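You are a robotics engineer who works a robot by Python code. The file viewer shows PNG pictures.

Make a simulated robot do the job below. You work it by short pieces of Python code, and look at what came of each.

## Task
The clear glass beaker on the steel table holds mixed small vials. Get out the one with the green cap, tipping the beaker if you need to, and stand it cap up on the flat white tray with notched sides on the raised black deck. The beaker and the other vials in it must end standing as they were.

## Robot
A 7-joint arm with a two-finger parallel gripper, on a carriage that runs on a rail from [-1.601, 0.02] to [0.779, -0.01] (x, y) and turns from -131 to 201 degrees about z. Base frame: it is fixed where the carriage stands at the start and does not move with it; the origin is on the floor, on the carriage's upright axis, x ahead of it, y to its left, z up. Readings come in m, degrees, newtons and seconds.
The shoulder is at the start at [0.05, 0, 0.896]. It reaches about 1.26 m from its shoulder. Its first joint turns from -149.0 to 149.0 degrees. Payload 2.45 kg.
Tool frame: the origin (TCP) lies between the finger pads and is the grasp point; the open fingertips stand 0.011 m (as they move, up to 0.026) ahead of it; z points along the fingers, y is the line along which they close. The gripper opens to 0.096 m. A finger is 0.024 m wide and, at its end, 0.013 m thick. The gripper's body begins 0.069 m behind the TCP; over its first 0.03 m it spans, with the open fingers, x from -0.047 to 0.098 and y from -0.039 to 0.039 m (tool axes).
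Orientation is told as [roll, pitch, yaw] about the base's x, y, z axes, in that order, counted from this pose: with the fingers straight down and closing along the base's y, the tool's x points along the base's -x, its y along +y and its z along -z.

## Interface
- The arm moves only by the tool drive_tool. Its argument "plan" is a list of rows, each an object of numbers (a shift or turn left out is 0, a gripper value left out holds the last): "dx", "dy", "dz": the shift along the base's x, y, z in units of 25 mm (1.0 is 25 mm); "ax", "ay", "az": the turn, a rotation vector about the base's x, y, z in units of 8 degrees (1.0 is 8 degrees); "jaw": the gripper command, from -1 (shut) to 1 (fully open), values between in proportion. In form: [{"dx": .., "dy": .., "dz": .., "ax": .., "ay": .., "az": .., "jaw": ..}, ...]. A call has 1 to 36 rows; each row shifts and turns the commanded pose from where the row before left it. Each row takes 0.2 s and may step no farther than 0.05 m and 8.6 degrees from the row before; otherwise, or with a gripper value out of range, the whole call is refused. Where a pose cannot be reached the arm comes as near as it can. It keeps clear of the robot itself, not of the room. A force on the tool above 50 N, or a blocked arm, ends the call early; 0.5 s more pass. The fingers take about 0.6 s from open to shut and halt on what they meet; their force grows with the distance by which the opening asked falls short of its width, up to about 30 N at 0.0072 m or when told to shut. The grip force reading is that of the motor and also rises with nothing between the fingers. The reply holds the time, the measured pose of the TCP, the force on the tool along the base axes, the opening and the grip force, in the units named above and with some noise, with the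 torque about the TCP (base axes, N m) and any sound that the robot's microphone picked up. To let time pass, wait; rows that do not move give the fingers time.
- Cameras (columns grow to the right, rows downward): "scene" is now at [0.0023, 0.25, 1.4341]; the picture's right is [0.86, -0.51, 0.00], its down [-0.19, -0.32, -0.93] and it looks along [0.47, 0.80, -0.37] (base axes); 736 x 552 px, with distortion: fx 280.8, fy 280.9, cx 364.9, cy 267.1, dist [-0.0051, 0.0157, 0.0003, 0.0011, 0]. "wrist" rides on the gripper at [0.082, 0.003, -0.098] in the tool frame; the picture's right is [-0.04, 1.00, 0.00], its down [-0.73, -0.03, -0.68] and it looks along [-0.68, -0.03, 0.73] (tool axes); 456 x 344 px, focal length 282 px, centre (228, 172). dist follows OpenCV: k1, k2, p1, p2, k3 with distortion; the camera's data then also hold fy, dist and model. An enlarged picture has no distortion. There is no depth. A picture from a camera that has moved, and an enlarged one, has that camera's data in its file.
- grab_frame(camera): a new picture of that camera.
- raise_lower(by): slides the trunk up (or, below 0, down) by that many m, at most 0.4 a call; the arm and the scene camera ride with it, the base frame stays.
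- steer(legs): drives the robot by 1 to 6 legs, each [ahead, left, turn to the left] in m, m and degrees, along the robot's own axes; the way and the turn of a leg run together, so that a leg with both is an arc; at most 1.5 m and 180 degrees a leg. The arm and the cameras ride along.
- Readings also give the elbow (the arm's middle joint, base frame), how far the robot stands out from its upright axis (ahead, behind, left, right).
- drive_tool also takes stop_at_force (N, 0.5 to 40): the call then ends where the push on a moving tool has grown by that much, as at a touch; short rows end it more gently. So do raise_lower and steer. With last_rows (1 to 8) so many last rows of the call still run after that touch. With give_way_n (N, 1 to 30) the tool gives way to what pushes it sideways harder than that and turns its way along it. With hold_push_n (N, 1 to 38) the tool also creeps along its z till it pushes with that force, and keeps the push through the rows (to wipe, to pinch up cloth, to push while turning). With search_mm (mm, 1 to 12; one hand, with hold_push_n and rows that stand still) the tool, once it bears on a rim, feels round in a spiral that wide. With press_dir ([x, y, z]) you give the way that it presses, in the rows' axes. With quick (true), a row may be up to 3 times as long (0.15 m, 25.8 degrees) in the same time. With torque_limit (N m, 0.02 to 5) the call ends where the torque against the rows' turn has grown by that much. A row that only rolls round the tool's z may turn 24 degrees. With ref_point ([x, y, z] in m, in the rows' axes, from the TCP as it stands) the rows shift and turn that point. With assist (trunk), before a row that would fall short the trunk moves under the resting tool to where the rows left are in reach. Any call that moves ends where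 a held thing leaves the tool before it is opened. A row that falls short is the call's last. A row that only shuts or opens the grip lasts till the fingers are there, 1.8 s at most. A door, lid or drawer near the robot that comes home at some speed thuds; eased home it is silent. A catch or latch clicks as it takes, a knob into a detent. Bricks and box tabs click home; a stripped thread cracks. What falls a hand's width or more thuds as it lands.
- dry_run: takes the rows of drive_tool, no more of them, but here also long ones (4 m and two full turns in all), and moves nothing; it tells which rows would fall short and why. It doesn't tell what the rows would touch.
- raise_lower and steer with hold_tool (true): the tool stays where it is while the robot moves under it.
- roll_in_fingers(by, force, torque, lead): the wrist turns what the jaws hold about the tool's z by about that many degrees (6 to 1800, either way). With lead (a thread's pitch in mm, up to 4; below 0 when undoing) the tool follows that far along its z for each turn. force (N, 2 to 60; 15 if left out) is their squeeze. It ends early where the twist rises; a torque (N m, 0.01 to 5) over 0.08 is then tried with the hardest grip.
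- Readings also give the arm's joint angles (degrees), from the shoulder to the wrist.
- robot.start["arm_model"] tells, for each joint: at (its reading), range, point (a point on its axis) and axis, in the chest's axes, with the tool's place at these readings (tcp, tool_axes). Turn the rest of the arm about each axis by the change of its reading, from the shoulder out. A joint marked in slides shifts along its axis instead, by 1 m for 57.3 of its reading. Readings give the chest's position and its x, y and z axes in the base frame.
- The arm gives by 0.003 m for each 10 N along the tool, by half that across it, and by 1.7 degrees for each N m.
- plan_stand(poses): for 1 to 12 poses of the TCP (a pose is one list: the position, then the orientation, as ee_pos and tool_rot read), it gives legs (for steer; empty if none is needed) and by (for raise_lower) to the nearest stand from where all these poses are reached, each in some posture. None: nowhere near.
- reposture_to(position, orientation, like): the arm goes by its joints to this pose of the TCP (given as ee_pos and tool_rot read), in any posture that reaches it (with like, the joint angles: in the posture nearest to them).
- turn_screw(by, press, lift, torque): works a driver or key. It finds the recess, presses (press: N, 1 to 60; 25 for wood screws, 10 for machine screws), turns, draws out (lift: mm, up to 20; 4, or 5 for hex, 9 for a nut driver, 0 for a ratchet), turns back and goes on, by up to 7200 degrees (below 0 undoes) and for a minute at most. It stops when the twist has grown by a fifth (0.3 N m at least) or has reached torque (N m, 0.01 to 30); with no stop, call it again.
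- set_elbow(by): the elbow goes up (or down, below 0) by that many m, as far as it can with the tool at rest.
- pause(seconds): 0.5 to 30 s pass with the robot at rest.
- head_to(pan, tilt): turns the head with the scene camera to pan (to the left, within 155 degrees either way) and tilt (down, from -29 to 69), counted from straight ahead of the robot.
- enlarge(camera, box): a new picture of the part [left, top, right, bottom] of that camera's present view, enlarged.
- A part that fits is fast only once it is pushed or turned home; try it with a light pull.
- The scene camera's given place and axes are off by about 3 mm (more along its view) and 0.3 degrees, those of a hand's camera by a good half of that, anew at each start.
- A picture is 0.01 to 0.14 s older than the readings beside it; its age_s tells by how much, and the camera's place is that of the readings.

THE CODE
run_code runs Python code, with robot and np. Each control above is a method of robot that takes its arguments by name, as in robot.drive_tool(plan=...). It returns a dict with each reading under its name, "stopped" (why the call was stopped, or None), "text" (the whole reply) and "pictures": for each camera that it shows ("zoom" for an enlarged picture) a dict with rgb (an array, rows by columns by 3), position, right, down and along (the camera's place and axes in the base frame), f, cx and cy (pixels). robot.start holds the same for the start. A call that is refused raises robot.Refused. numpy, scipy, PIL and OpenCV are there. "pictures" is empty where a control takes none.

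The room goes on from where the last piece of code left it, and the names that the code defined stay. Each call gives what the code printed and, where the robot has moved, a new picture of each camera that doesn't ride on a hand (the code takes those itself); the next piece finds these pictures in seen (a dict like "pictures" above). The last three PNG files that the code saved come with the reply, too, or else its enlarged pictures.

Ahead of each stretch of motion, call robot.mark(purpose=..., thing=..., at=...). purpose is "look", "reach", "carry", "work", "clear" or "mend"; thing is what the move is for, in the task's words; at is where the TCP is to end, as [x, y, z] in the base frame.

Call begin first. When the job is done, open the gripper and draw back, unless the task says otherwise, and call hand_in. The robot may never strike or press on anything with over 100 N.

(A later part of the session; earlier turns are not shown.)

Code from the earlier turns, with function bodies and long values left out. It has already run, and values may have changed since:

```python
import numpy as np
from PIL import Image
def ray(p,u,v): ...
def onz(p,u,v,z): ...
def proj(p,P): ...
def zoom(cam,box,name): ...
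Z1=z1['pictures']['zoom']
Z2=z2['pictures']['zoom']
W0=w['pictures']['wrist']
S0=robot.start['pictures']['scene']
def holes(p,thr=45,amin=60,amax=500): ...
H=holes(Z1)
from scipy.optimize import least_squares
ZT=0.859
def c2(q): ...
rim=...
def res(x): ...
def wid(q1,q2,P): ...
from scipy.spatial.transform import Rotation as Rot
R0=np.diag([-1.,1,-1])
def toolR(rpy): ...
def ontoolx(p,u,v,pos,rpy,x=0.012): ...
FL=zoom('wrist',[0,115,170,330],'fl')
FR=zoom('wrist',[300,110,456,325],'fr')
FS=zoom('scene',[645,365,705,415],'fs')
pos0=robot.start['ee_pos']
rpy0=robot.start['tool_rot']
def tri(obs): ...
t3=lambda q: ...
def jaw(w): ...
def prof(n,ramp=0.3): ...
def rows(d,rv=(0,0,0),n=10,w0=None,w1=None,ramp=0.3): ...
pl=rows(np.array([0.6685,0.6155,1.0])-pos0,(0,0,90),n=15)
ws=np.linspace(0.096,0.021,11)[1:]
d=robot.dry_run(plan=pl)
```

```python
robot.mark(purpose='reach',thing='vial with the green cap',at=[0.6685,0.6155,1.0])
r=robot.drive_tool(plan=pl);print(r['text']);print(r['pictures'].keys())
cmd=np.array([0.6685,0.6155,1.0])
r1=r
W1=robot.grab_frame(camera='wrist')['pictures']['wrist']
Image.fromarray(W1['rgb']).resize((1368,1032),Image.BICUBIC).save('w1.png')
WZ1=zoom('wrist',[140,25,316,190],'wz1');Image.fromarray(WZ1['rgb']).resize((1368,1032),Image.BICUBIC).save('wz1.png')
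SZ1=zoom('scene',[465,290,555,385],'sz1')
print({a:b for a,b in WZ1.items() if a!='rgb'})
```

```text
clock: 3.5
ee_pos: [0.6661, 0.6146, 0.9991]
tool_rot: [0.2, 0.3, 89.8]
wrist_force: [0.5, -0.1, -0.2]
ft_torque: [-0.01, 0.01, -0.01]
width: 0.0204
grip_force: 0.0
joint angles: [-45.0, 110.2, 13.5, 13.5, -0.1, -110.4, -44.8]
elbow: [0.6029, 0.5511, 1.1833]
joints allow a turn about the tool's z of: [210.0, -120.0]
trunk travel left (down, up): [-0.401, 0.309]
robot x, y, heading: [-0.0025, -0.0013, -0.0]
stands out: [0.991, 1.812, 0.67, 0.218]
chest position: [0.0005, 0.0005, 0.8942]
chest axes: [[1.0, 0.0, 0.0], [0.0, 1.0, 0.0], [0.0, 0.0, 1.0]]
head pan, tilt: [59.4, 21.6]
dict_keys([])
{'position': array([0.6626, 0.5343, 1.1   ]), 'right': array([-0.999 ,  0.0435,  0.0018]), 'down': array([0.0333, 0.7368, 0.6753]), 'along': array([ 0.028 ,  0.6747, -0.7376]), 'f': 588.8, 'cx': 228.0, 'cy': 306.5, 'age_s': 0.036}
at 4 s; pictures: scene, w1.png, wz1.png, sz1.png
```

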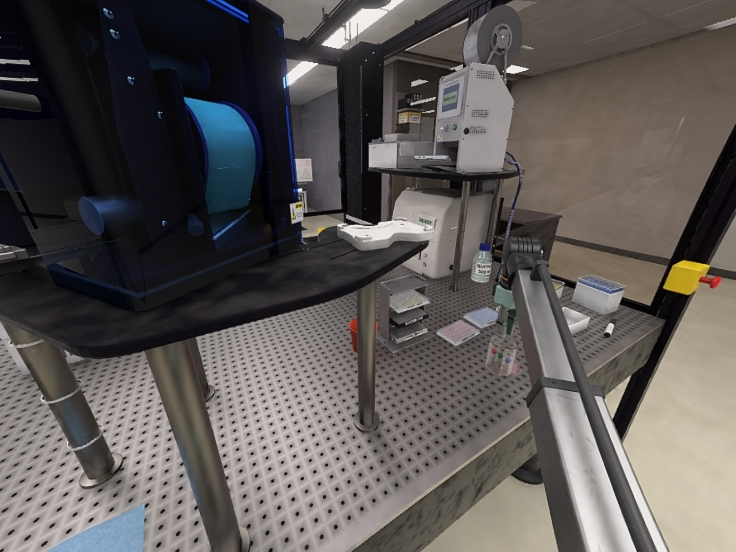

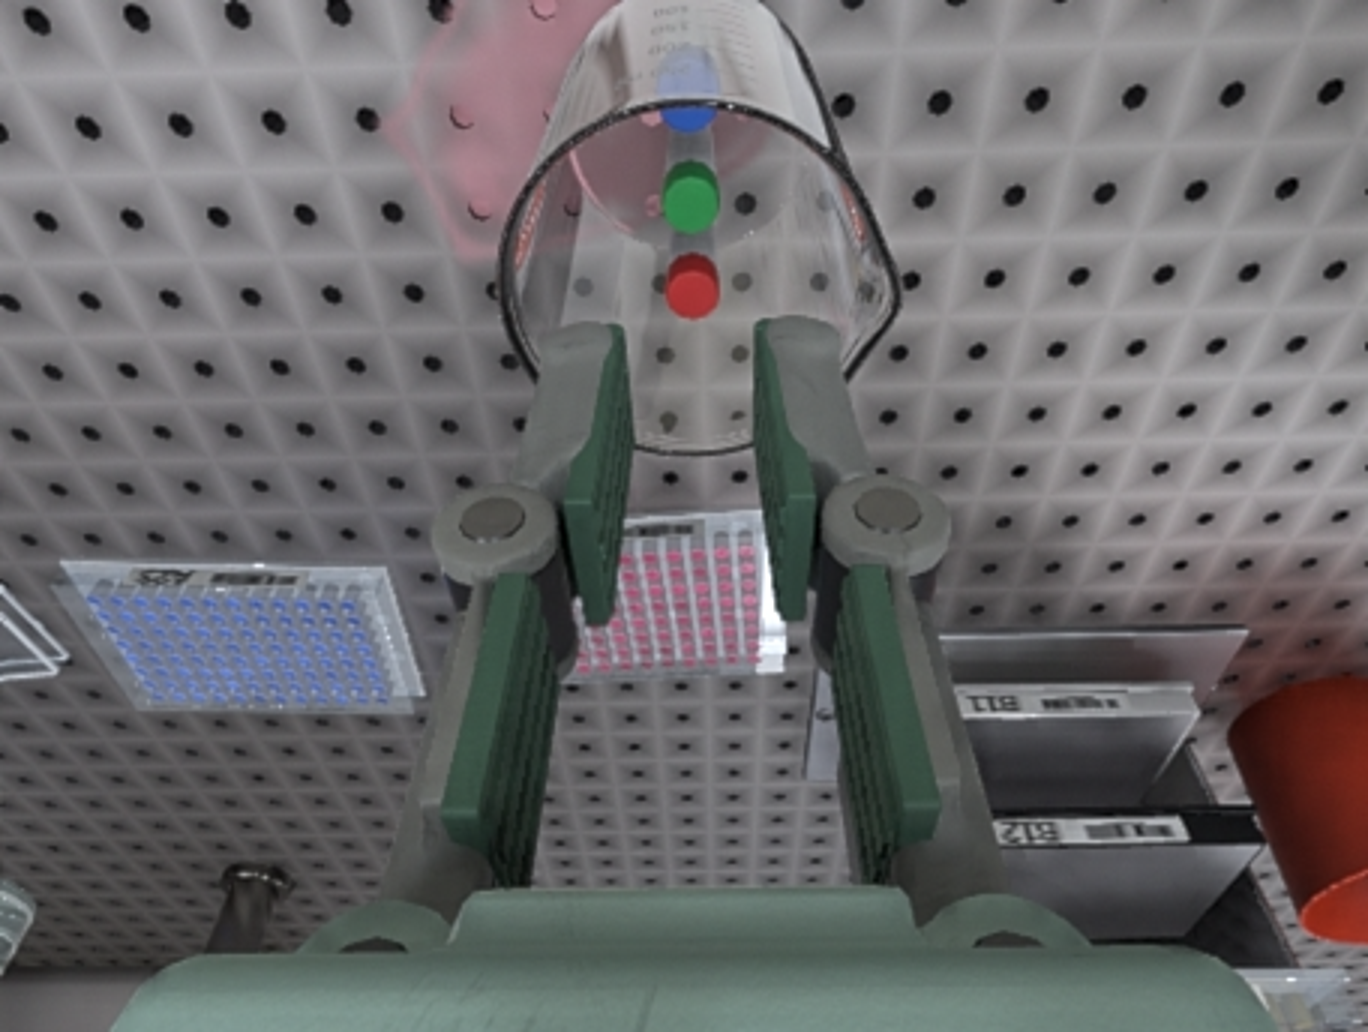

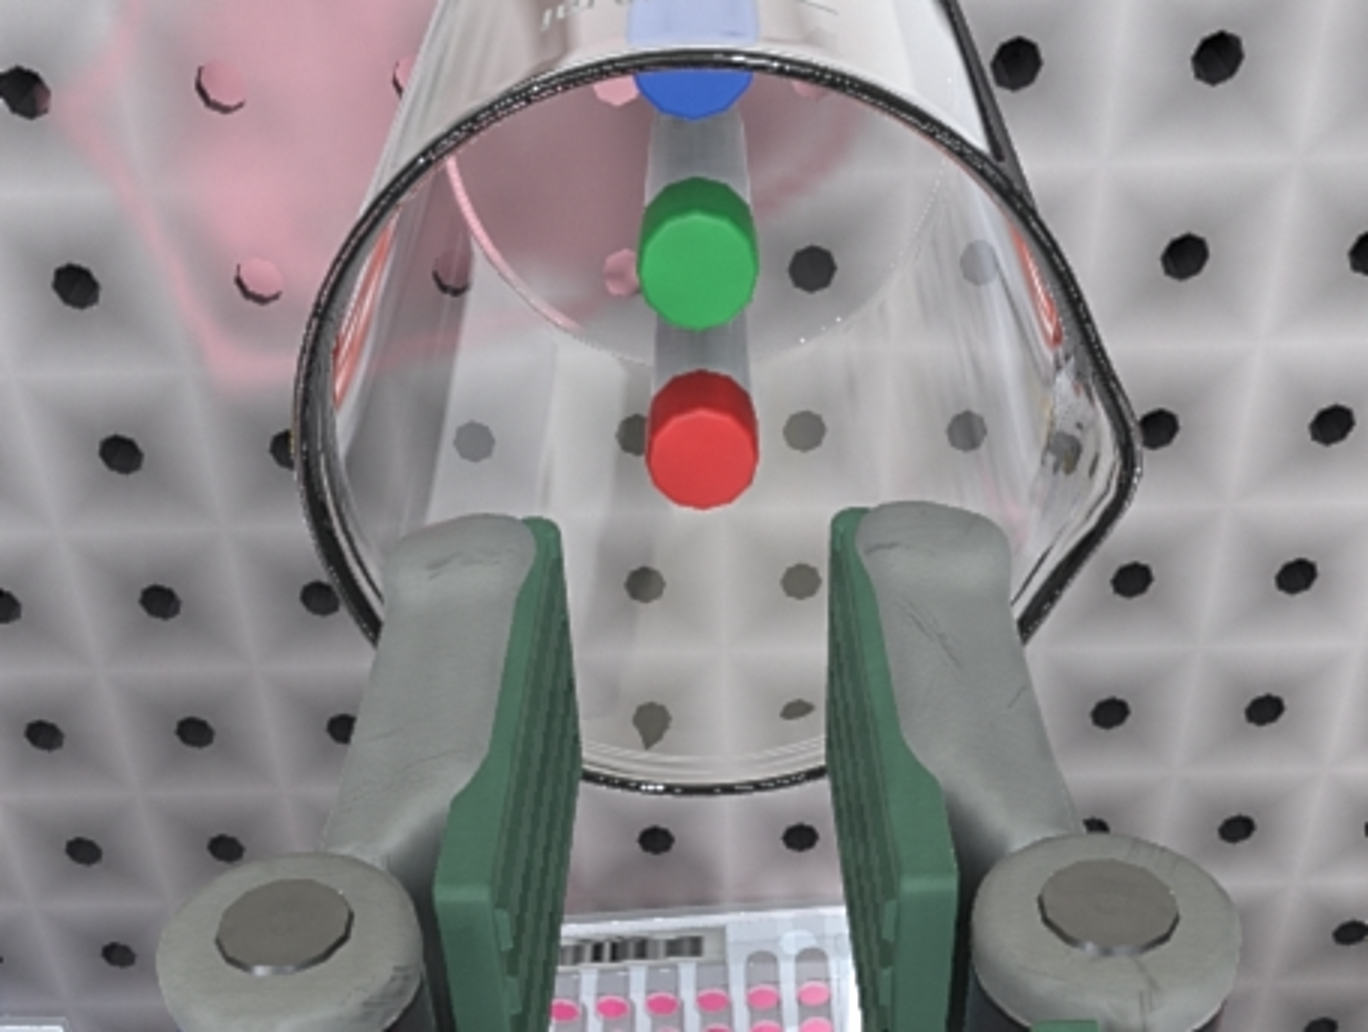

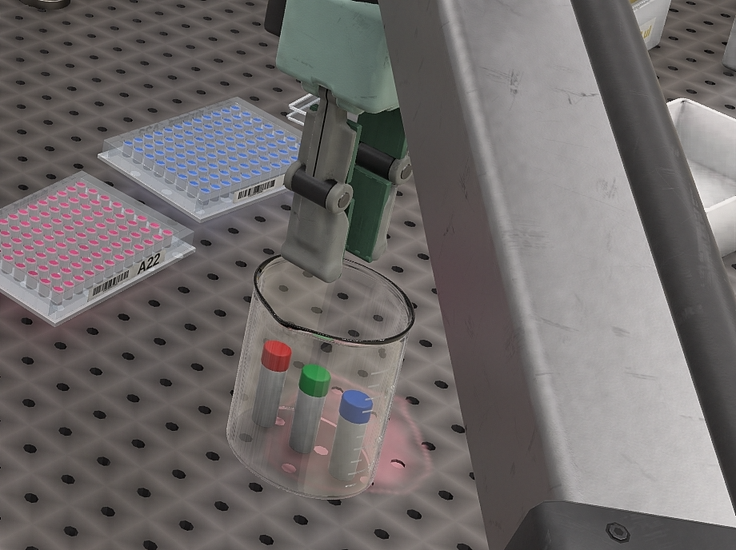

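```python
g=robot.grab_frame(camera='wrist');print(g.keys(),g['text'])
for i in range(4):
    p=robot.grab_frame(camera='wrist')['pictures']['wrist'];print(p['position'],p['along'],p['right'])
print('W1',W1['position'],W1['along'])
# table plane from holes in the wrist picture
hs=[(75,286),(121,454),(160,602),(44,735),(195,732),(83,851),(226,848),(1017,63),(1218,57),(1185,256),(1332,424),(1132,579),(1296,576),(1110,713),(1261,710),(1237,829),(655,840),(800,837)]
Pw=np.array([onz(WZ1,*t3(q),ZT) for q in hs])[:,:2]
ij=np.round((Pw-Pw[0])/0.025)
A=np.c_[ij,np.ones(len(ij))];M=np.linalg.lstsq(A,Pw,rcond=None)[0];print(M, np.abs(A@M-Pw).max())
Ps=np.array([onz(Z1,u,v,ZT) for u,v in H])[:,:2]
ij=np.round((Ps-M[2])@np.linalg.inv(M[:2]));A=np.c_[ij,np.ones(len(ij))];ok=np.linalg.norm(A@M-Ps,axis=1)<0.009
Ms=np.linalg.lstsq(A[ok],Ps[ok],rcond=None)[0];print(Ms,np.median(np.abs(A@Ms-Ps)))
for n,a,b in (('green',(698,268),(442,571)),('red',(702,458),(286,472))):
    print(n,tri([(WZ1,*t3(a)),(Z1,*c2(b))]))
rimw=[(305,440),(318,330),(370,220),(450,143),(560,83),(690,58),(820,77),(930,125),(1010,195),(325,545),(365,625),(600,780),(700,790),(800,777)]
def fitc(P):
    s=least_squares(lambda x:np.hypot(*(P-x[:2]).T)-x[2],[*P.mean(0),0.03]);return np.round(s.x,4),np.round(np.abs(s.fun).max(),4)
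for z in (0.950,0.952,0.954,0.956):
    print(z,fitc(np.array([onz(WZ1,*t3(q),z)[:2] for q in rimw])))
for z in (0.905,0.907,0.909):
    print(z,np.round(onz(WZ1,*t3((698,268)),z),4),np.round(onz(WZ1,*t3((702,458)),z),4),np.linalg.norm(onz(WZ1,*t3((638,268)),z)-onz(WZ1,*t3((759,265)),z)))
for n,a,b in (('knuckle c',(285,923),(1108,903)),('knuckle out',(157,960),(1241,935)),('pad tip',(556,525),(834,516)),('pad base',(490,885),(900,877)),('tip outer',(387,560),(1008,545))):
    print(n,np.round(ontoolx(WZ1,*t3(a),r1['ee_pos'],r1['tool_rot'],0.012),4),np.round(ontoolx(WZ1,*t3(b),r1['ee_pos'],r1['tool_rot'],.012),4))
print('far tip',np.round(ontoolx(WZ1,*t3((582,755)),r1['ee_pos'],r1['tool_rot'],-0.012),4),np.round(ontoolx(WZ1,*t3((825,748)),r1['ee_pos'],r1['tool_rot'],-0.012),4))
SZ2=zoom('scene',[490,308,528,345],'sz2')
WZ2=zoom('wrist',[135,150,215,235],'wz2');Image.fromarray(WZ2['rgb']).resize((1368,1032),Image.BICUBIC).save('wz2.png')
WZ3=zoom('wrist',[155,50,235,130],'wz3');Image.fromarray(WZ3['rgb']).resize((1368,1032),Image.BICUBIC).save('wz3.png')
```

```text
dict_keys(['stopped', 'text', 'taken', 'pictures']) taken
[0.6626 0.5343 1.1   ] [ 0.028   0.6747 -0.7376] [-0.999   0.0435  0.0018]
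[0.6626 0.5343 1.1   ] [ 0.028   0.6747 -0.7376] [-0.999   0.0435  0.0018]
[0.6626 0.5343 1.1   ] [ 0.028   0.6747 -0.7376] [-0.999   0.0435  0.0018]
[0.6626 0.5343 1.1   ] [ 0.028   0.6747 -0.7376] [-0.999   0.0435  0.0018]
W1 [0.6626 0.5343 1.1   ] [ 0.028   0.6747 -0.7376]
[[ 2.55919199e-02 -4.79435595e-04]
 [ 4.02987798e-04  2.56372915e-02]
 [ 7.51154403e-01  6.31149947e-01]] 0.0004286124768783095
[[ 2.51424142e-02 -1.70490626e-04]
 [ 2.13577358e-04  2.50022368e-02]
 [ 7.54057688e-01  6.34691939e-01]] 6.603483383804676e-05
green (array([0.66403119, 0.61219437, 0.9112486 ]), [np.float64(0.0008113968693862245), np.float64(0.0008113968693863048)])
red (array([0.66455029, 0.63437037, 0.91096348]), [np.float64(0.0003427414455530231), np.float64(0.000342741445552837)])
0.95 (array([0.6644, 0.6156, 0.0369]), np.float64(0.0002))
0.952 (array([0.6644, 0.6145, 0.0364]), np.float64(0.0002))
0.954 (array([0.6644, 0.6135, 0.0359]), np.float64(0.0002))
0.956 (array([0.6643, 0.6124, 0.0354]), np.float64(0.0002))
0.905 [0.6642 0.6139 0.905 ] [0.6647 0.6371 0.905 ] 0.013526990194774637
0.907 [0.6642 0.6131 0.907 ] [0.6646 0.6361 0.907 ] 0.013388251833802635
0.909 [0.6642 0.6123 0.909 ] [0.6646 0.635  0.909 ] 0.013249513472830637
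knuckle c [ 0.012  -0.0226 -0.0253] [ 0.012   0.0249 -0.0256]
knuckle out [ 0.012  -0.0294 -0.0281] [ 0.012   0.0318 -0.0285]
pad tip [ 0.012  -0.0092  0.0188] [0.012  0.0119 0.0187]
pad base [ 0.012  -0.0108 -0.0224] [ 0.012   0.0133 -0.0228]
tip outer [ 0.012  -0.0216  0.0145] [0.012  0.0244 0.0136]
far tip [-0.012  -0.0092  0.0214] [-0.012   0.0117  0.0213]
at 4 s; pictures: sz2.png, wz2.png, wz3.png
```

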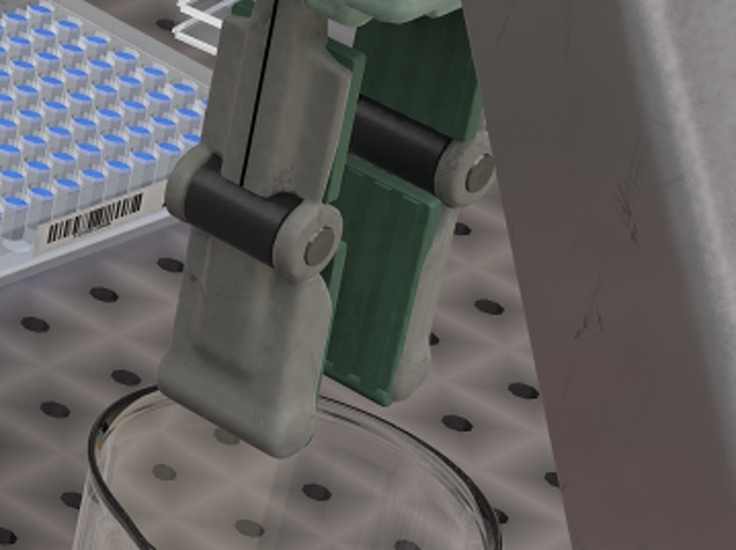

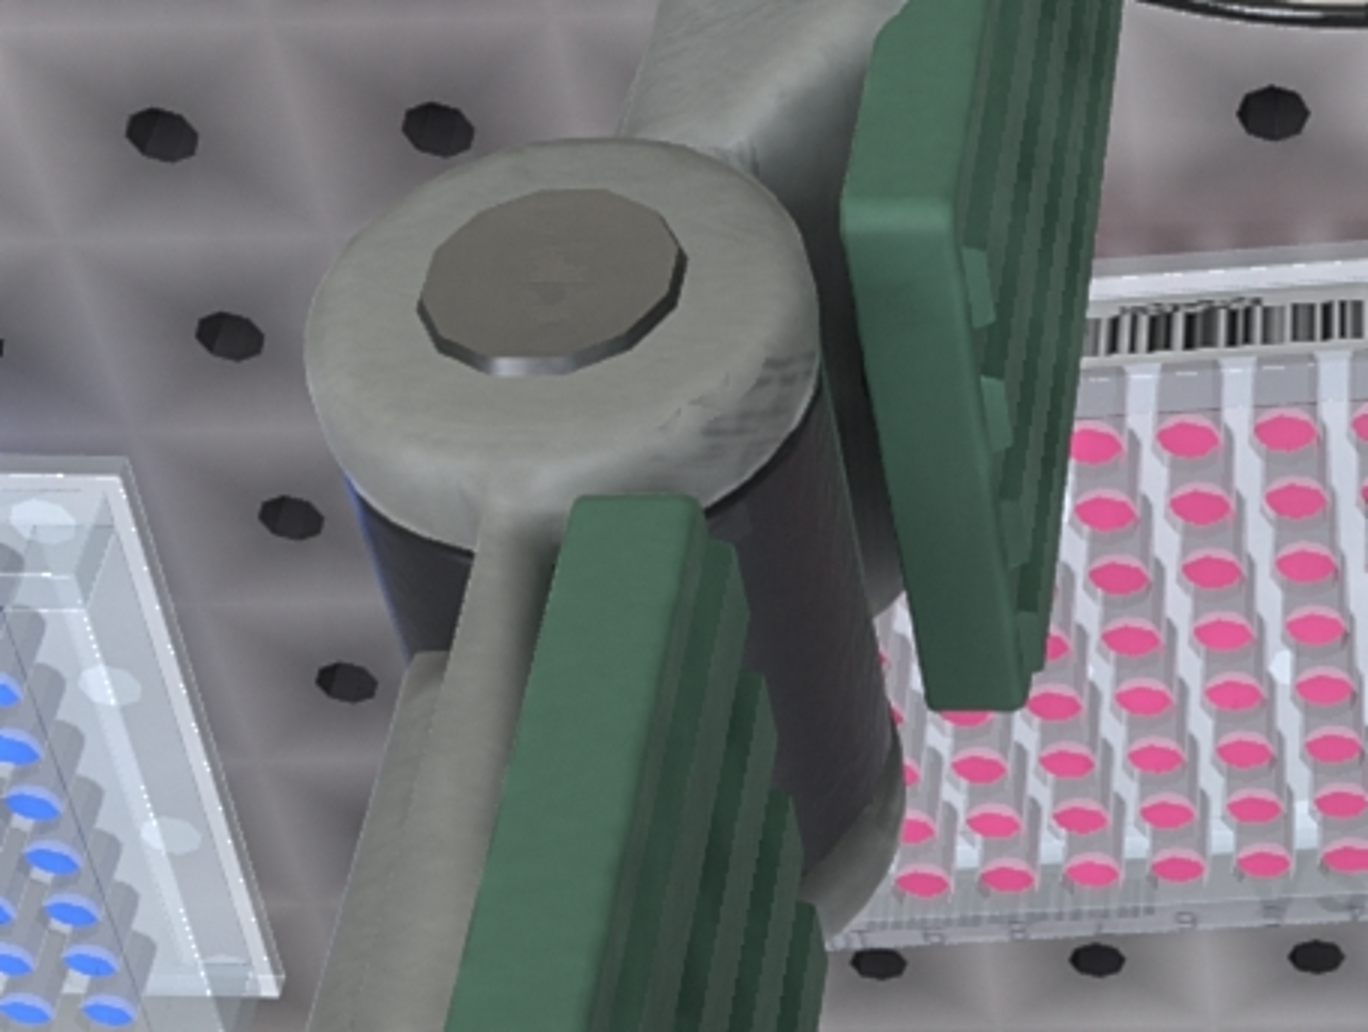

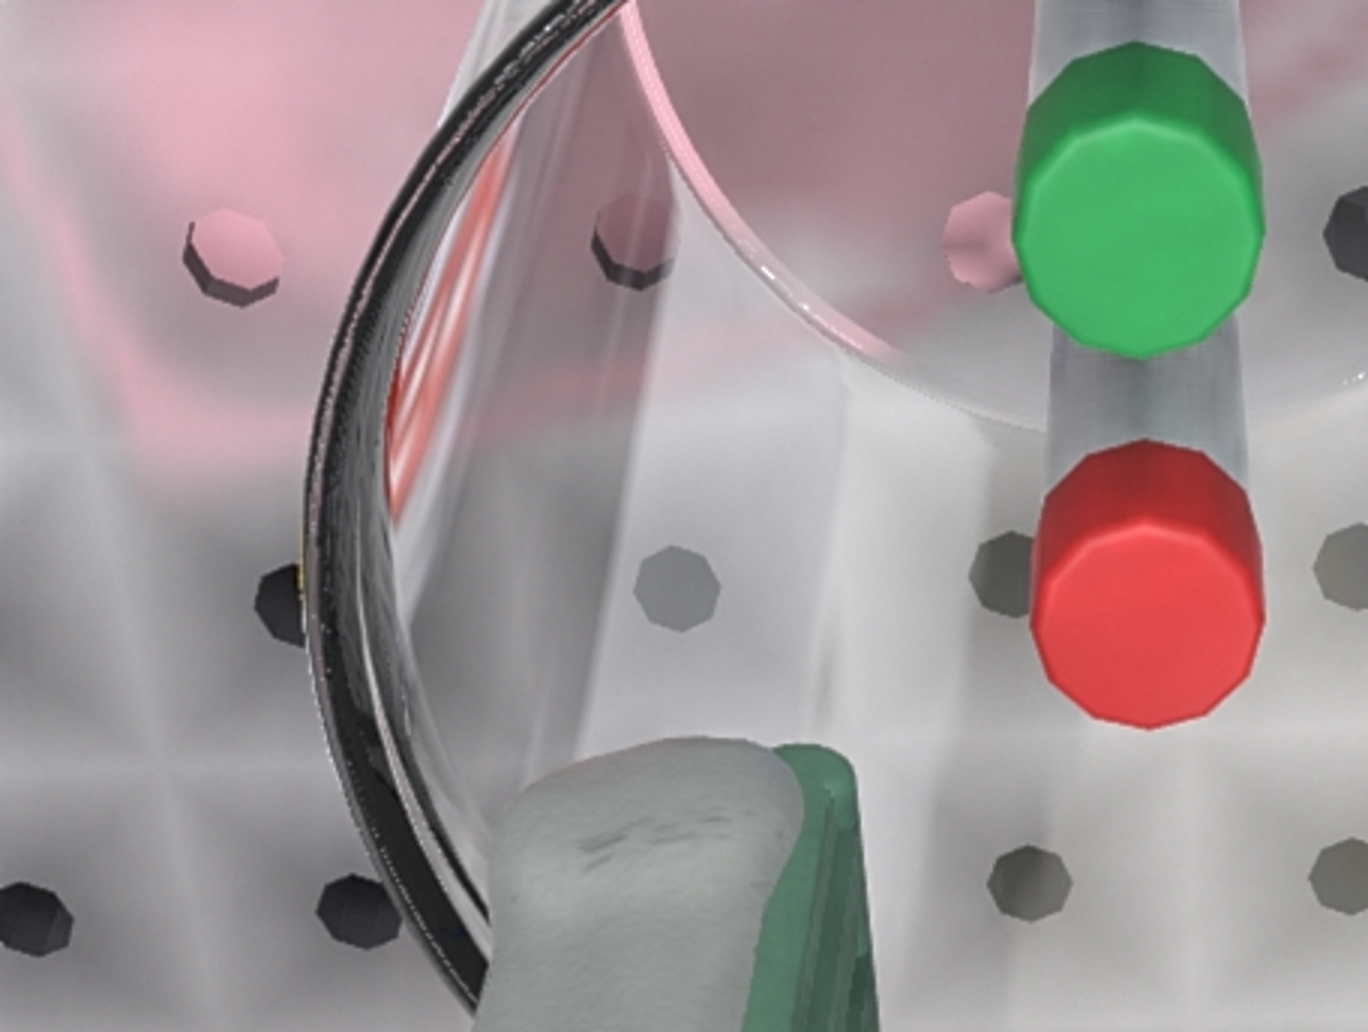

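```python
def camR(p): 
    M=np.stack([p['right'],p['down'],p['along']],1);U,_,V=np.linalg.svd(M);return U@V
RC=R0.T@camR(W0); PC=R0.T@(W0['position']-np.array([0.6866,0.26,1.0004]))
def toolfromcam(p):
    R=camR(p)@RC.T;return p['position']-R@PC,Rot.from_matrix(R@R0.T).as_euler('xyz',degrees=True)
tp,tr=toolfromcam(W1);print(PC,tp,tr)
print(d.keys())
ZW=0.8647
# grid in wrist frame
Pw=np.array([onz(WZ1,*t3(q),ZW) for q in hs])[:,:2]
ij=np.round((Pw-Pw[0])/0.025);A=np.c_[ij,np.ones(len(ij))];M=np.linalg.lstsq(A,Pw,rcond=None)[0];print(M)
ang=0.5*(np.arctan2(M[0,1],M[0,0])+np.arctan2(-M[1,0],M[1,1]));Rg=0.025*np.array([[np.cos(ang),np.sin(ang)],[-np.sin(ang),np.cos(ang)]]);og=(Pw-ij@Rg).mean(0)
print('grid angle',np.degrees(ang))
ijs=np.round((Ps-Ms[2])@np.linalg.inv(Ms[:2]));ok=np.linalg.norm(np.c_[ijs,np.ones(len(ijs))]@Ms-Ps,axis=1)<0.0004
Xg=np.c_[ijs@Rg+og,np.full(len(ijs),ZW)][ok]
def adj(p,x):
    q=dict(p);Rr=Rot.from_rotvec(x[3:]).as_matrix();q['position']=p['position']+x[:3]
    for k in ('right','down','along'): q[k]=Rr@p[k]
    return q
def rs(x): return np.r_[(proj(adj(Z1,x),Xg)-H[ok]).ravel()/0.5,x[:3]/0.005,x[3:]/0.008]
s=least_squares(rs,np.zeros(6),x_scale=1e-3);XS=s.x;print(ok.sum(),XS[:3],np.degrees(XS[3:]),np.std(s.fun[:-6])*.5)
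for n,a,b in (('green',(698,268),(442,571)),('red',(702,458),(286,472))):
    print(n,tri([(WZ1,*t3(a)),(adj(Z1,XS),*c2(b))]))
Rt=toolR(tr)
for n,a,b in (('pin -x',(1108,903),(320,246)),('pin +x',(285,923),(480,173)),('padtip +x',(556,525),(386,404)),('padbase +x',(490,885),(432,203))):
    X,e=tri([(WZ1,*t3(a)),(adj(SZ2,XS),*b)]);print(n,np.round(X,4),np.round(Rt.T@(X-tp),4),np.round(e,5))
im=Image.fromarray(SZ2['rgb']).crop((120,0,520,480)).resize((1000,1200),Image.BICUBIC);im.save('sz2b.png')
```

```text
[ 0.0821  0.0033 -0.0979] [0.6659176  0.61596722 1.00173928] [ 0.13716684  0.24705625 89.82322517]
dict_keys(['stopped', 'text', 'every row is in reach', 'pictures'])
[[ 2.49866339e-02 -4.68096247e-04]
 [ 3.93456551e-04  2.50309323e-02]
 [ 7.49059963e-01  6.28859306e-01]]
grid angle -0.9868966994447111
105 [-0.00535345 -0.00035609  0.00805846] [ 0.05404747  0.22102157 -0.43377367] 0.09472752359172676
green (array([0.66415021, 0.61058282, 0.91345731]), [np.float64(0.00013927189216461205), np.float64(0.00013927189216470981)])
red (array([0.66459062, 0.63254261, 0.91341266]), [np.float64(0.0001364834301640587), np.float64(0.00013648343016407004)])
pin -x [0.6414 0.6024 1.0254] [ 0.0138  0.0246 -0.0235] [3.e-05 3.e-05]
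pin +x [0.6885 0.602  1.0251] [ 0.014  -0.0225 -0.0234] [7.e-05 7.e-05]
padtip +x [0.6753 0.6029 0.9793] [ 0.0129 -0.0095  0.0225] [0.00016 0.00016]
padbase +x [0.677  0.6031 1.0216] [ 0.0129 -0.0111 -0.0198] [0.00037 0.00037]
at 4 s; pictures: sz2b.png
```

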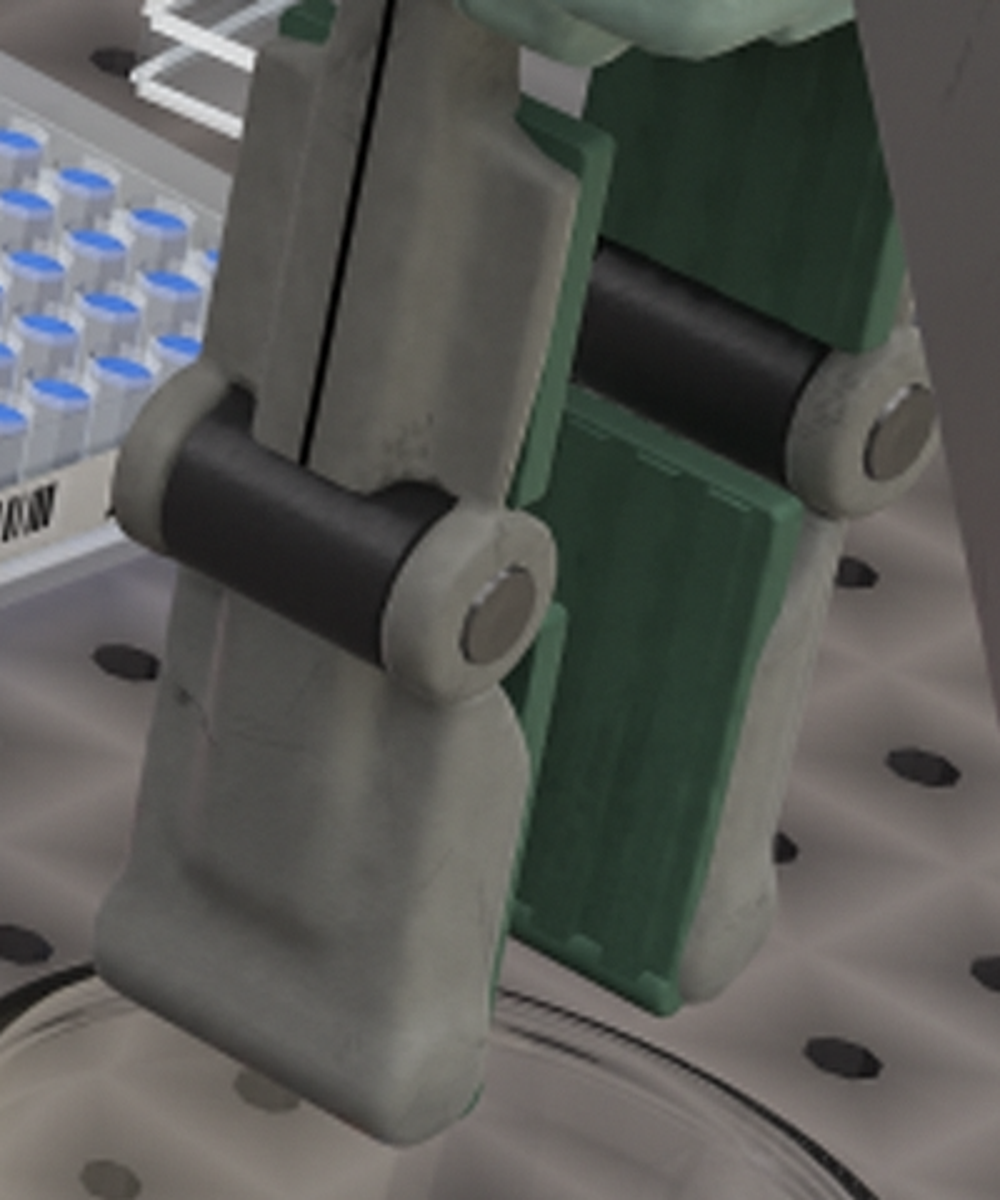

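```python
def onx(p,u,v,x):
    d=ray(p,u,v);return p['position']+d*(x-p['position'][0])/d[0]
cb=lambda q:(120+(q[0]+.5)/2.5-.5,(q[1]+.5)/2.5-.5)
A2=adj(SZ2,XS)
for n,q,x in (('tendon',(307,455),0.6414-0.004),('cyl far',(162,525),0.6414-0.0062),('cyl near',(381,635),0.6414-0.0062),('ring far',(113,490),0.6414-0.0066),('ring near in',(555,565),0.6414+0.0064),('tip far',(97,945),0.6414+0.0005),('tip near bottom',(405,1143),0.647),('pad near',(672,1012),0.6753)):
    print(n,np.round(onx(A2,*cb(q),x),4))
for x in (0.011,0.012):print(ontoolx(WZ2,*t3((305,345)),tp,tr,x),ontoolx(WZ2,*t3((820,330)),tp,tr,x))
for x in (-0.008,-0.01,-0.012):print(ontoolx(WZ2,*t3((903,790)),tp,tr,x))
for x in (-0.010,-0.011,-0.012):print('far tip',ontoolx(WZ1,*t3((582,757)),tp,tr,x),'far padbase',ontoolx(WZ2,*t3((1020,708)),tp,tr,x))
print('near tip',ontoolx(WZ1,*t3((545,517)),tp,tr,.013),'near padbase',ontoolx(WZ2,*t3((945,212)),tp,tr,.013))
print('rim scene',[ (z,fitc(np.array([onz(adj(Z1,XS),*q,z)[:2] for q in rim]))) for z in (0.959,0.960,0.961)])
print('rim wrist',[ (z,fitc(np.array([onz(WZ1,*t3(q),z)[:2] for q in rimw]))) for z in (0.959,0.960,0.961)])
# cap height
A1=adj(Z1,XS)
for n,q in (('cap top',(442,571)),('cap lower centre',(430,637)),('vial bottom',(380,868))): print(n,onx(A1,*c2(q),0.66415))
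```

```text
tendon [0.6374 0.6163 1.0325]
cyl far [0.6352 0.6246 1.0228]
cyl near [0.6352 0.6071 1.0232]
ring far [0.6348 0.6285 1.0237]
ring near in [0.6478 0.6028 1.0272]
tip far [0.6419 0.6272 0.9826]
tip near bottom [0.647  0.6043 0.9772]
pad near [0.6753 0.6023 0.9794]
[ 0.011      -0.0307259  -0.02295732] [ 0.011      -0.01500052 -0.02295543]
[ 0.012      -0.03024734 -0.02401136] [ 0.012      -0.01474312 -0.0240095 ]
[-0.008      -0.01462794 -0.02541466]
[-0.01       -0.0150259  -0.02380566]
[-0.012      -0.01542385 -0.02219666]
far tip [-0.01       -0.0093125   0.02295762] far padbase [-0.01       -0.01124172 -0.02029998]
far tip [-0.011      -0.00944944  0.02426986] far padbase [-0.011      -0.01139961 -0.01945742]
far tip [-0.012      -0.00958639  0.02558211] far padbase [-0.012      -0.0115575  -0.01861486]
near tip [ 0.013      -0.01034705  0.02332169] near padbase [ 0.013      -0.01121467 -0.02000354]
rim scene [(0.959, (array([0.6639, 0.6107, 0.0348]), np.float64(0.0005))), (0.96, (array([0.6625, 0.61  , 0.0347]), np.float64(0.0005))), (0.961, (array([0.6612, 0.6092, 0.0346]), np.float64(0.0005)))]
rim wrist [(0.959, (array([0.6643, 0.6107, 0.0347]), np.float64(0.0002))), (0.96, (array([0.6643, 0.6102, 0.0344]), np.float64(0.0002))), (0.961, (array([0.6643, 0.6097, 0.0342]), np.float64(0.0002)))]
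cap top [0.66415    0.61072416 0.91348688]
cap lower centre [0.66415    0.61046762 0.90382505]
vial bottom [0.66415    0.61051786 0.86863805]
at 4 s; pictures: none, as the robot has not moved
```

```python
robot.mark(purpose='reach',thing='vial with the green cap',at=[0.6653,0.6115,0.925])
pl=rows([0,0,-0.054],n=7,w1=0.0165)
lat=rows([-0.0006,-0.0044,0],n=3)
for a,b in zip(pl,lat): a['dx']=b['dx'];a['dy']=b['dy']
r2=robot.drive_tool(plan=pl);print(r2['text'])
def big(p,n): Image.fromarray(p['rgb']).resize((1368,1032),Image.BICUBIC).save(n+'.png')
WZ4=zoom('wrist',[130,65,326,215],'wz4');big(WZ4,'wz4')
SZ4=zoom('scene',[476,322,532,380],'sz4')
print(toolfromcam(WZ4))
```

```text
clock: 5.3
ee_pos: [0.6673, 0.6111, 0.9456]
tool_rot: [-0.1, 0.0, 89.8]
wrist_force: [0.0, -0.7, 0.3]
ft_torque: [-0.04, 0.01, -0.01]
width: 0.0165
grip_force: 0.1
joint angles: [-44.7, 107.1, 12.8, 12.8, 0.0, -106.8, -45.1]
elbow: [0.5998, 0.5435, 1.1303]
joints allow a turn about the tool's z of: [210.0, -120.0]
trunk travel left (down, up): [-0.401, 0.309]
robot x, y, heading: [-0.0025, -0.0013, -0.0]
stands out: [0.991, 1.812, 0.663, 0.218]
chest position: [0.0005, 0.0005, 0.8942]
chest axes: [[1.0, 0.0, 0.0], [0.0, 1.0, 0.0], [0.0, 0.0, 1.0]]
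head pan, tilt: [59.4, 21.6]
(array([0.66733028, 0.6106133 , 0.94609519]), array([-0.28379774, -0.19337448, 89.75989185]))
at 5 s; pictures: scene, wz4.png, sz4.png
```

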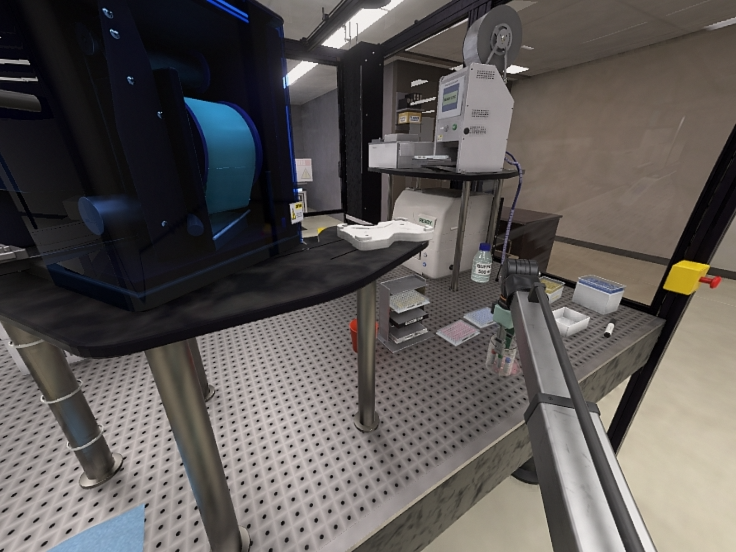

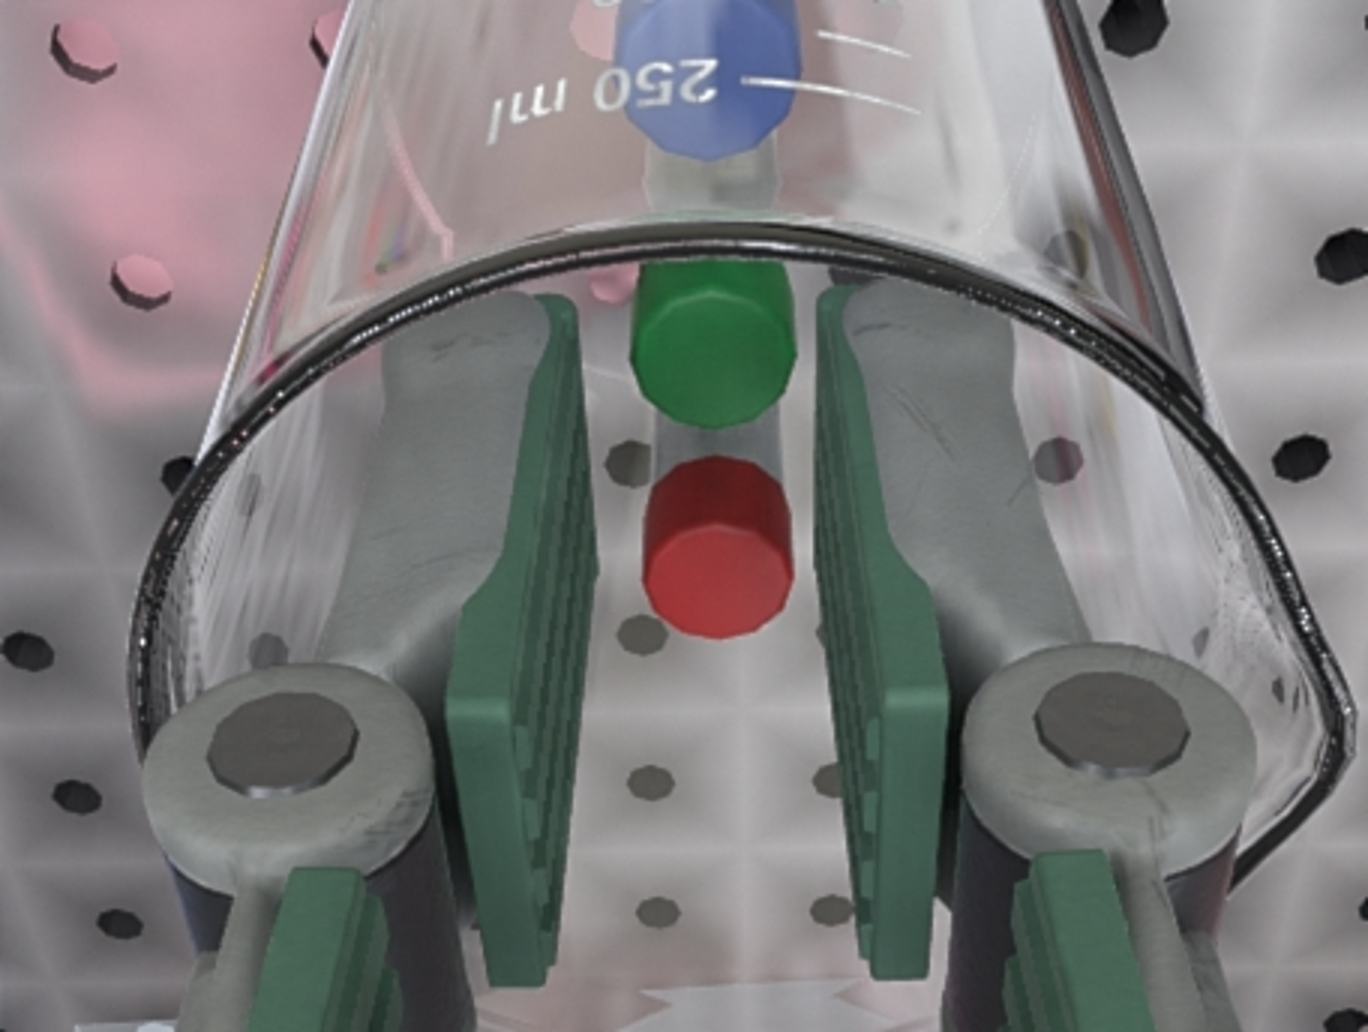

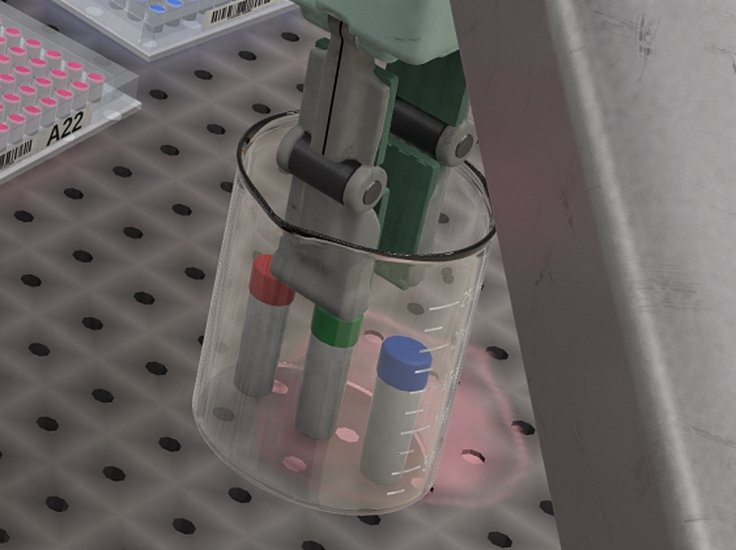

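```python
tp2,tr2=toolfromcam(WZ4);Rt2=toolR(tr2)
print('cap',onz(WZ4,*t3((713,356)),0.9135),'red',onz(WZ4,*t3((718,579)),0.9135), 'dia',np.linalg.norm(onz(WZ4,*t3((630,356)),0.9135)-onz(WZ4,*t3((796,354)),0.9135)))
rw=[(142,650),(160,560),(215,465),(300,385),(400,322),(550,265),(720,243),(880,262),(1000,303),(1120,365),(1210,445)]
for z in (0.958,0.959,0.960):print('rim',z,fitc(np.array([onz(WZ4,*t3(q),z)[:2] for q in rw])))
for n,a,b,x in (('pin',(282,739),(1112,719),0.014),('pad tip',(574,305),(820,298),0.013),('far tip',(598,572),(815,565),-0.010),('kn out',(142,780),(1257,750),0.0115)):
    a=tp2+Rt2@ontoolx(WZ4,*t3(a),tp2,tr2,x);b=tp2+Rt2@ontoolx(WZ4,*t3(b),tp2,tr2,x);print(n,np.round(a,4),np.round(b,4),np.round((a+b)/2,4),round(np.linalg.norm(a-b),4))
A4=adj(SZ4,XS)
for n,a,b in (('pin -x',(1112,719),(374,193)),('pin +x',(282,739),(464,148))):
    X,e=tri([(WZ4,*t3(a)),(A4,*b)]);print(n,np.round(X,4),np.round(Rt2.T@(X-tp2),4),np.round(e,5))
```

```text
cap [0.66531972 0.60901785 0.9135    ] red [0.66565717 0.63093517 0.9135    ] dia 0.012841337978834955
rim 0.958 (array([0.6654, 0.6098, 0.0345]), np.float64(0.0002))
rim 0.959 (array([0.6653, 0.6088, 0.0341]), np.float64(0.0002))
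rim 0.96 (array([0.6653, 0.6078, 0.0337]), np.float64(0.0002))
pin [0.6877 0.5964 0.9695] [0.6446 0.5966 0.9696] [0.6662 0.5965 0.9696] 0.0431
pad tip [0.6746 0.5977 0.9246] [0.6576 0.5977 0.9247] [0.6661 0.5977 0.9247] 0.017
far tip [0.6747 0.6207 0.9252] [0.6579 0.6207 0.9251] [0.6663 0.6207 0.9251] 0.0167
kn out [0.6957 0.5989 0.9697] [0.6368 0.5992 0.9696] [0.6662 0.599  0.9697] 0.0589
pin -x [0.6447 0.5968 0.9703] [ 0.0138  0.0224 -0.0244] [0.00061 0.00061]
pin +x [0.6879 0.5972 0.9694] [ 0.0133 -0.0208 -0.0233] [0.00048 0.00048]
at 5 s; pictures: none, as the robot has not moved
```

```python
robot.mark(purpose='reach',thing='vial with the green cap',at=[0.6664,0.6103,0.925])
pl=rows([0,0,-0.021],n=6)
pl[0]['dx']=-0.0009/0.025;pl[0]['dy']=-0.0003/0.025
r3=robot.drive_tool(plan=pl,stop_at_force=3);print(r3['text'])
WZ5=zoom('wrist',[120,55,336,225],'wz5');big(WZ5,'wz5')
SZ5=zoom('scene',[476,322,532,380],'sz5')
print(toolfromcam(WZ5))
```

```text
clock: 7.0
ee_pos: [0.6676, 0.61, 0.9254]
tool_rot: [-0.1, -0.1, 89.8]
wrist_force: [0.4, -1.0, -0.8]
ft_torque: [-0.01, 0.0, 0.0]
width: 0.0165
grip_force: 0.0
joint angles: [-44.7, 105.8, 12.6, 12.6, 0.0, -105.6, -45.1]
elbow: [0.5986, 0.5441, 1.1153]
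joints allow a turn about the tool's z of: [210.0, -120.0]
trunk travel left (down, up): [-0.401, 0.309]
robot x, y, heading: [-0.0025, -0.0013, -0.0]
stands out: [0.991, 1.812, 0.662, 0.218]
chest position: [0.0005, 0.0005, 0.8942]
chest axes: [[1.0, 0.0, 0.0], [0.0, 1.0, 0.0], [0.0, 0.0, 1.0]]
head pan, tilt: [59.4, 21.6]
(array([0.6665328 , 0.61061205, 0.92615518]), array([-0.192007  , -0.30857137, 89.78866119]))
at 7 s; pictures: scene, wz5.png, sz5.png
```

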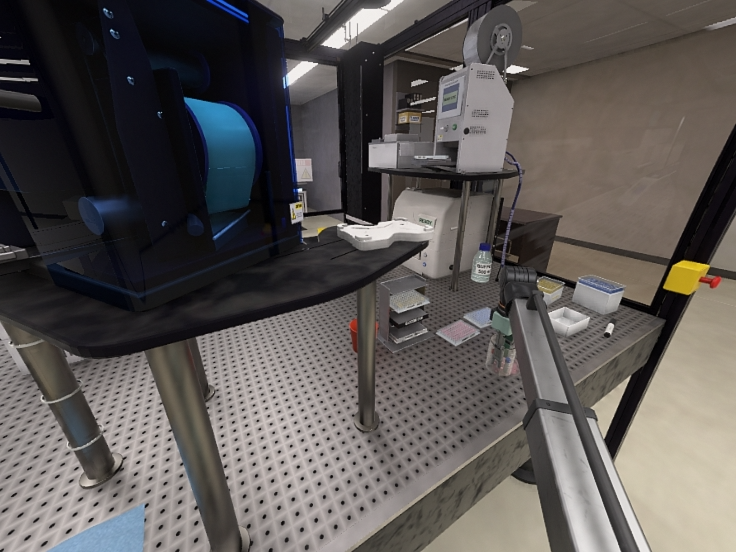

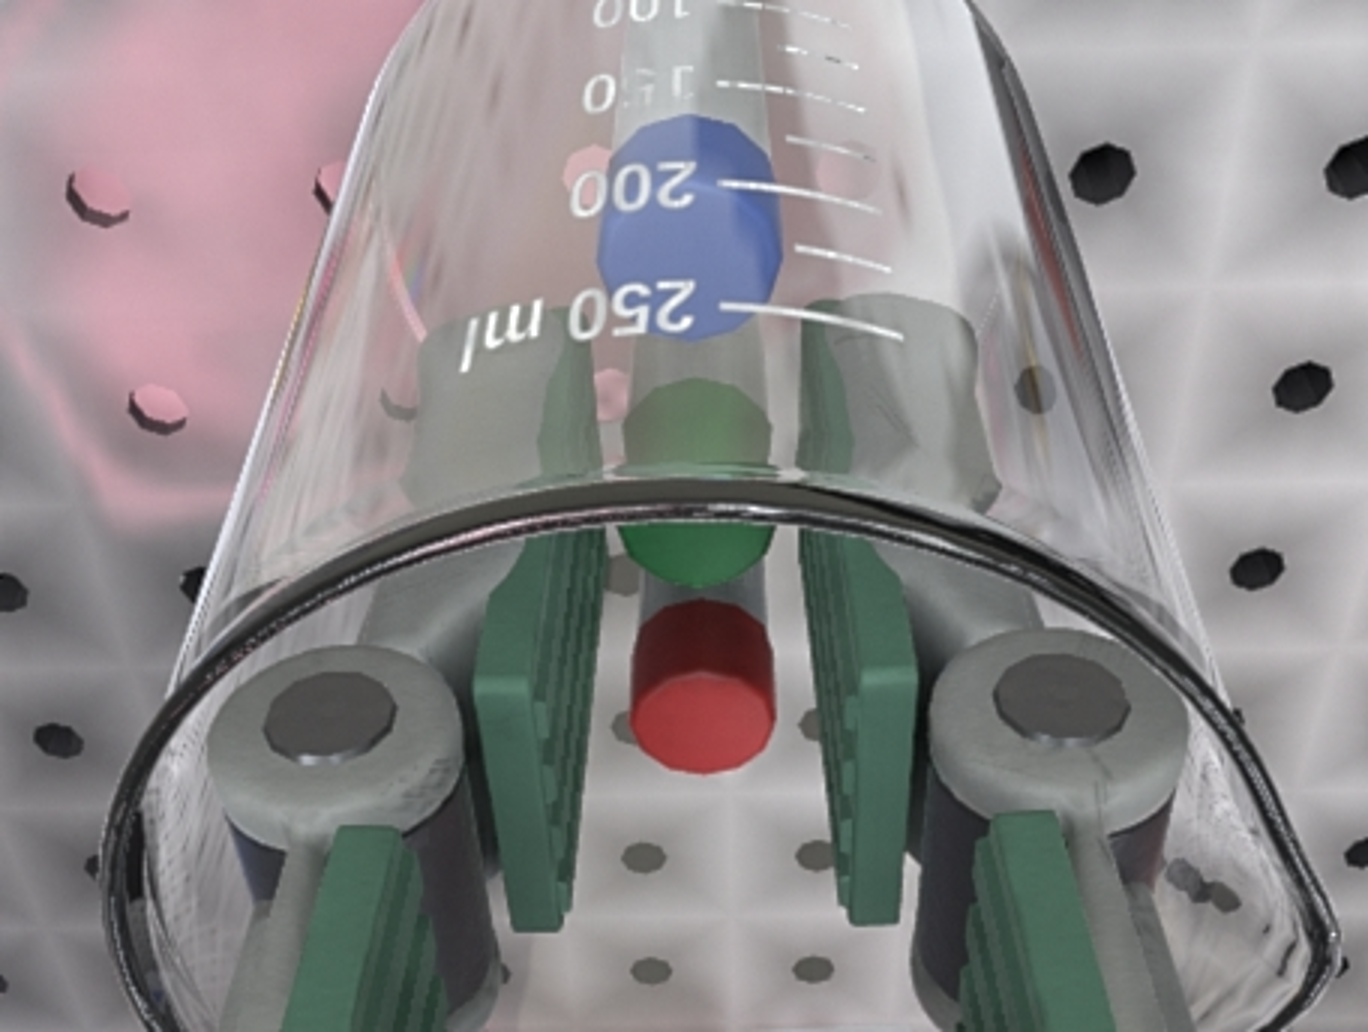

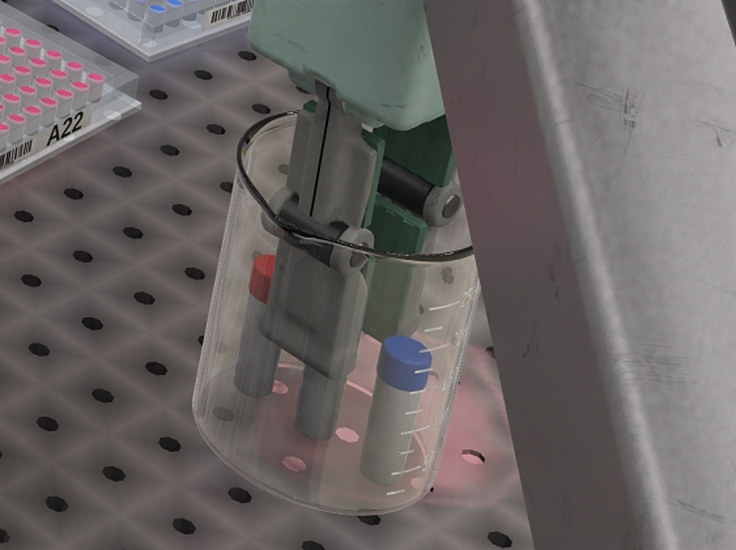

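```python
r4=robot.drive_tool(plan=[{'jaw':jaw(0.0085)}]);print(r4['text'])
WZ6=zoom('wrist',[120,55,336,225],'wz6');big(WZ6,'wz6')
SZ6=zoom('scene',[476,322,532,380],'sz6')
print(toolfromcam(WZ6))
```

```text
clock: 7.6
ee_pos: [0.667, 0.6098, 0.9245]
tool_rot: [-0.1, -0.1, 89.8]
wrist_force: [0.7, 0.5, -0.3]
mean force: [-0.22, 0.05, 0.13]
ft_torque: [0.01, 0.01, 0.01]
width: 0.013
grip_force: 14.9
joint angles: [-44.7, 105.8, 12.6, 12.6, 0.0, -105.6, -45.1]
elbow: [0.5986, 0.5441, 1.1153]
joints allow a turn about the tool's z of: [210.0, -120.0]
trunk travel left (down, up): [-0.401, 0.309]
robot x, y, heading: [-0.0025, -0.0013, -0.0]
stands out: [0.991, 1.812, 0.662, 0.218]
chest position: [0.0005, 0.0005, 0.8942]
chest axes: [[1.0, 0.0, 0.0], [0.0, 1.0, 0.0], [0.0, 0.0, 1.0]]
head pan, tilt: [59.4, 21.6]
(array([0.66529237, 0.60969173, 0.92507539]), array([-0.22058866, -0.18246956, 89.71110474]))
at 8 s; pictures: scene, wz6.png, sz6.png
```

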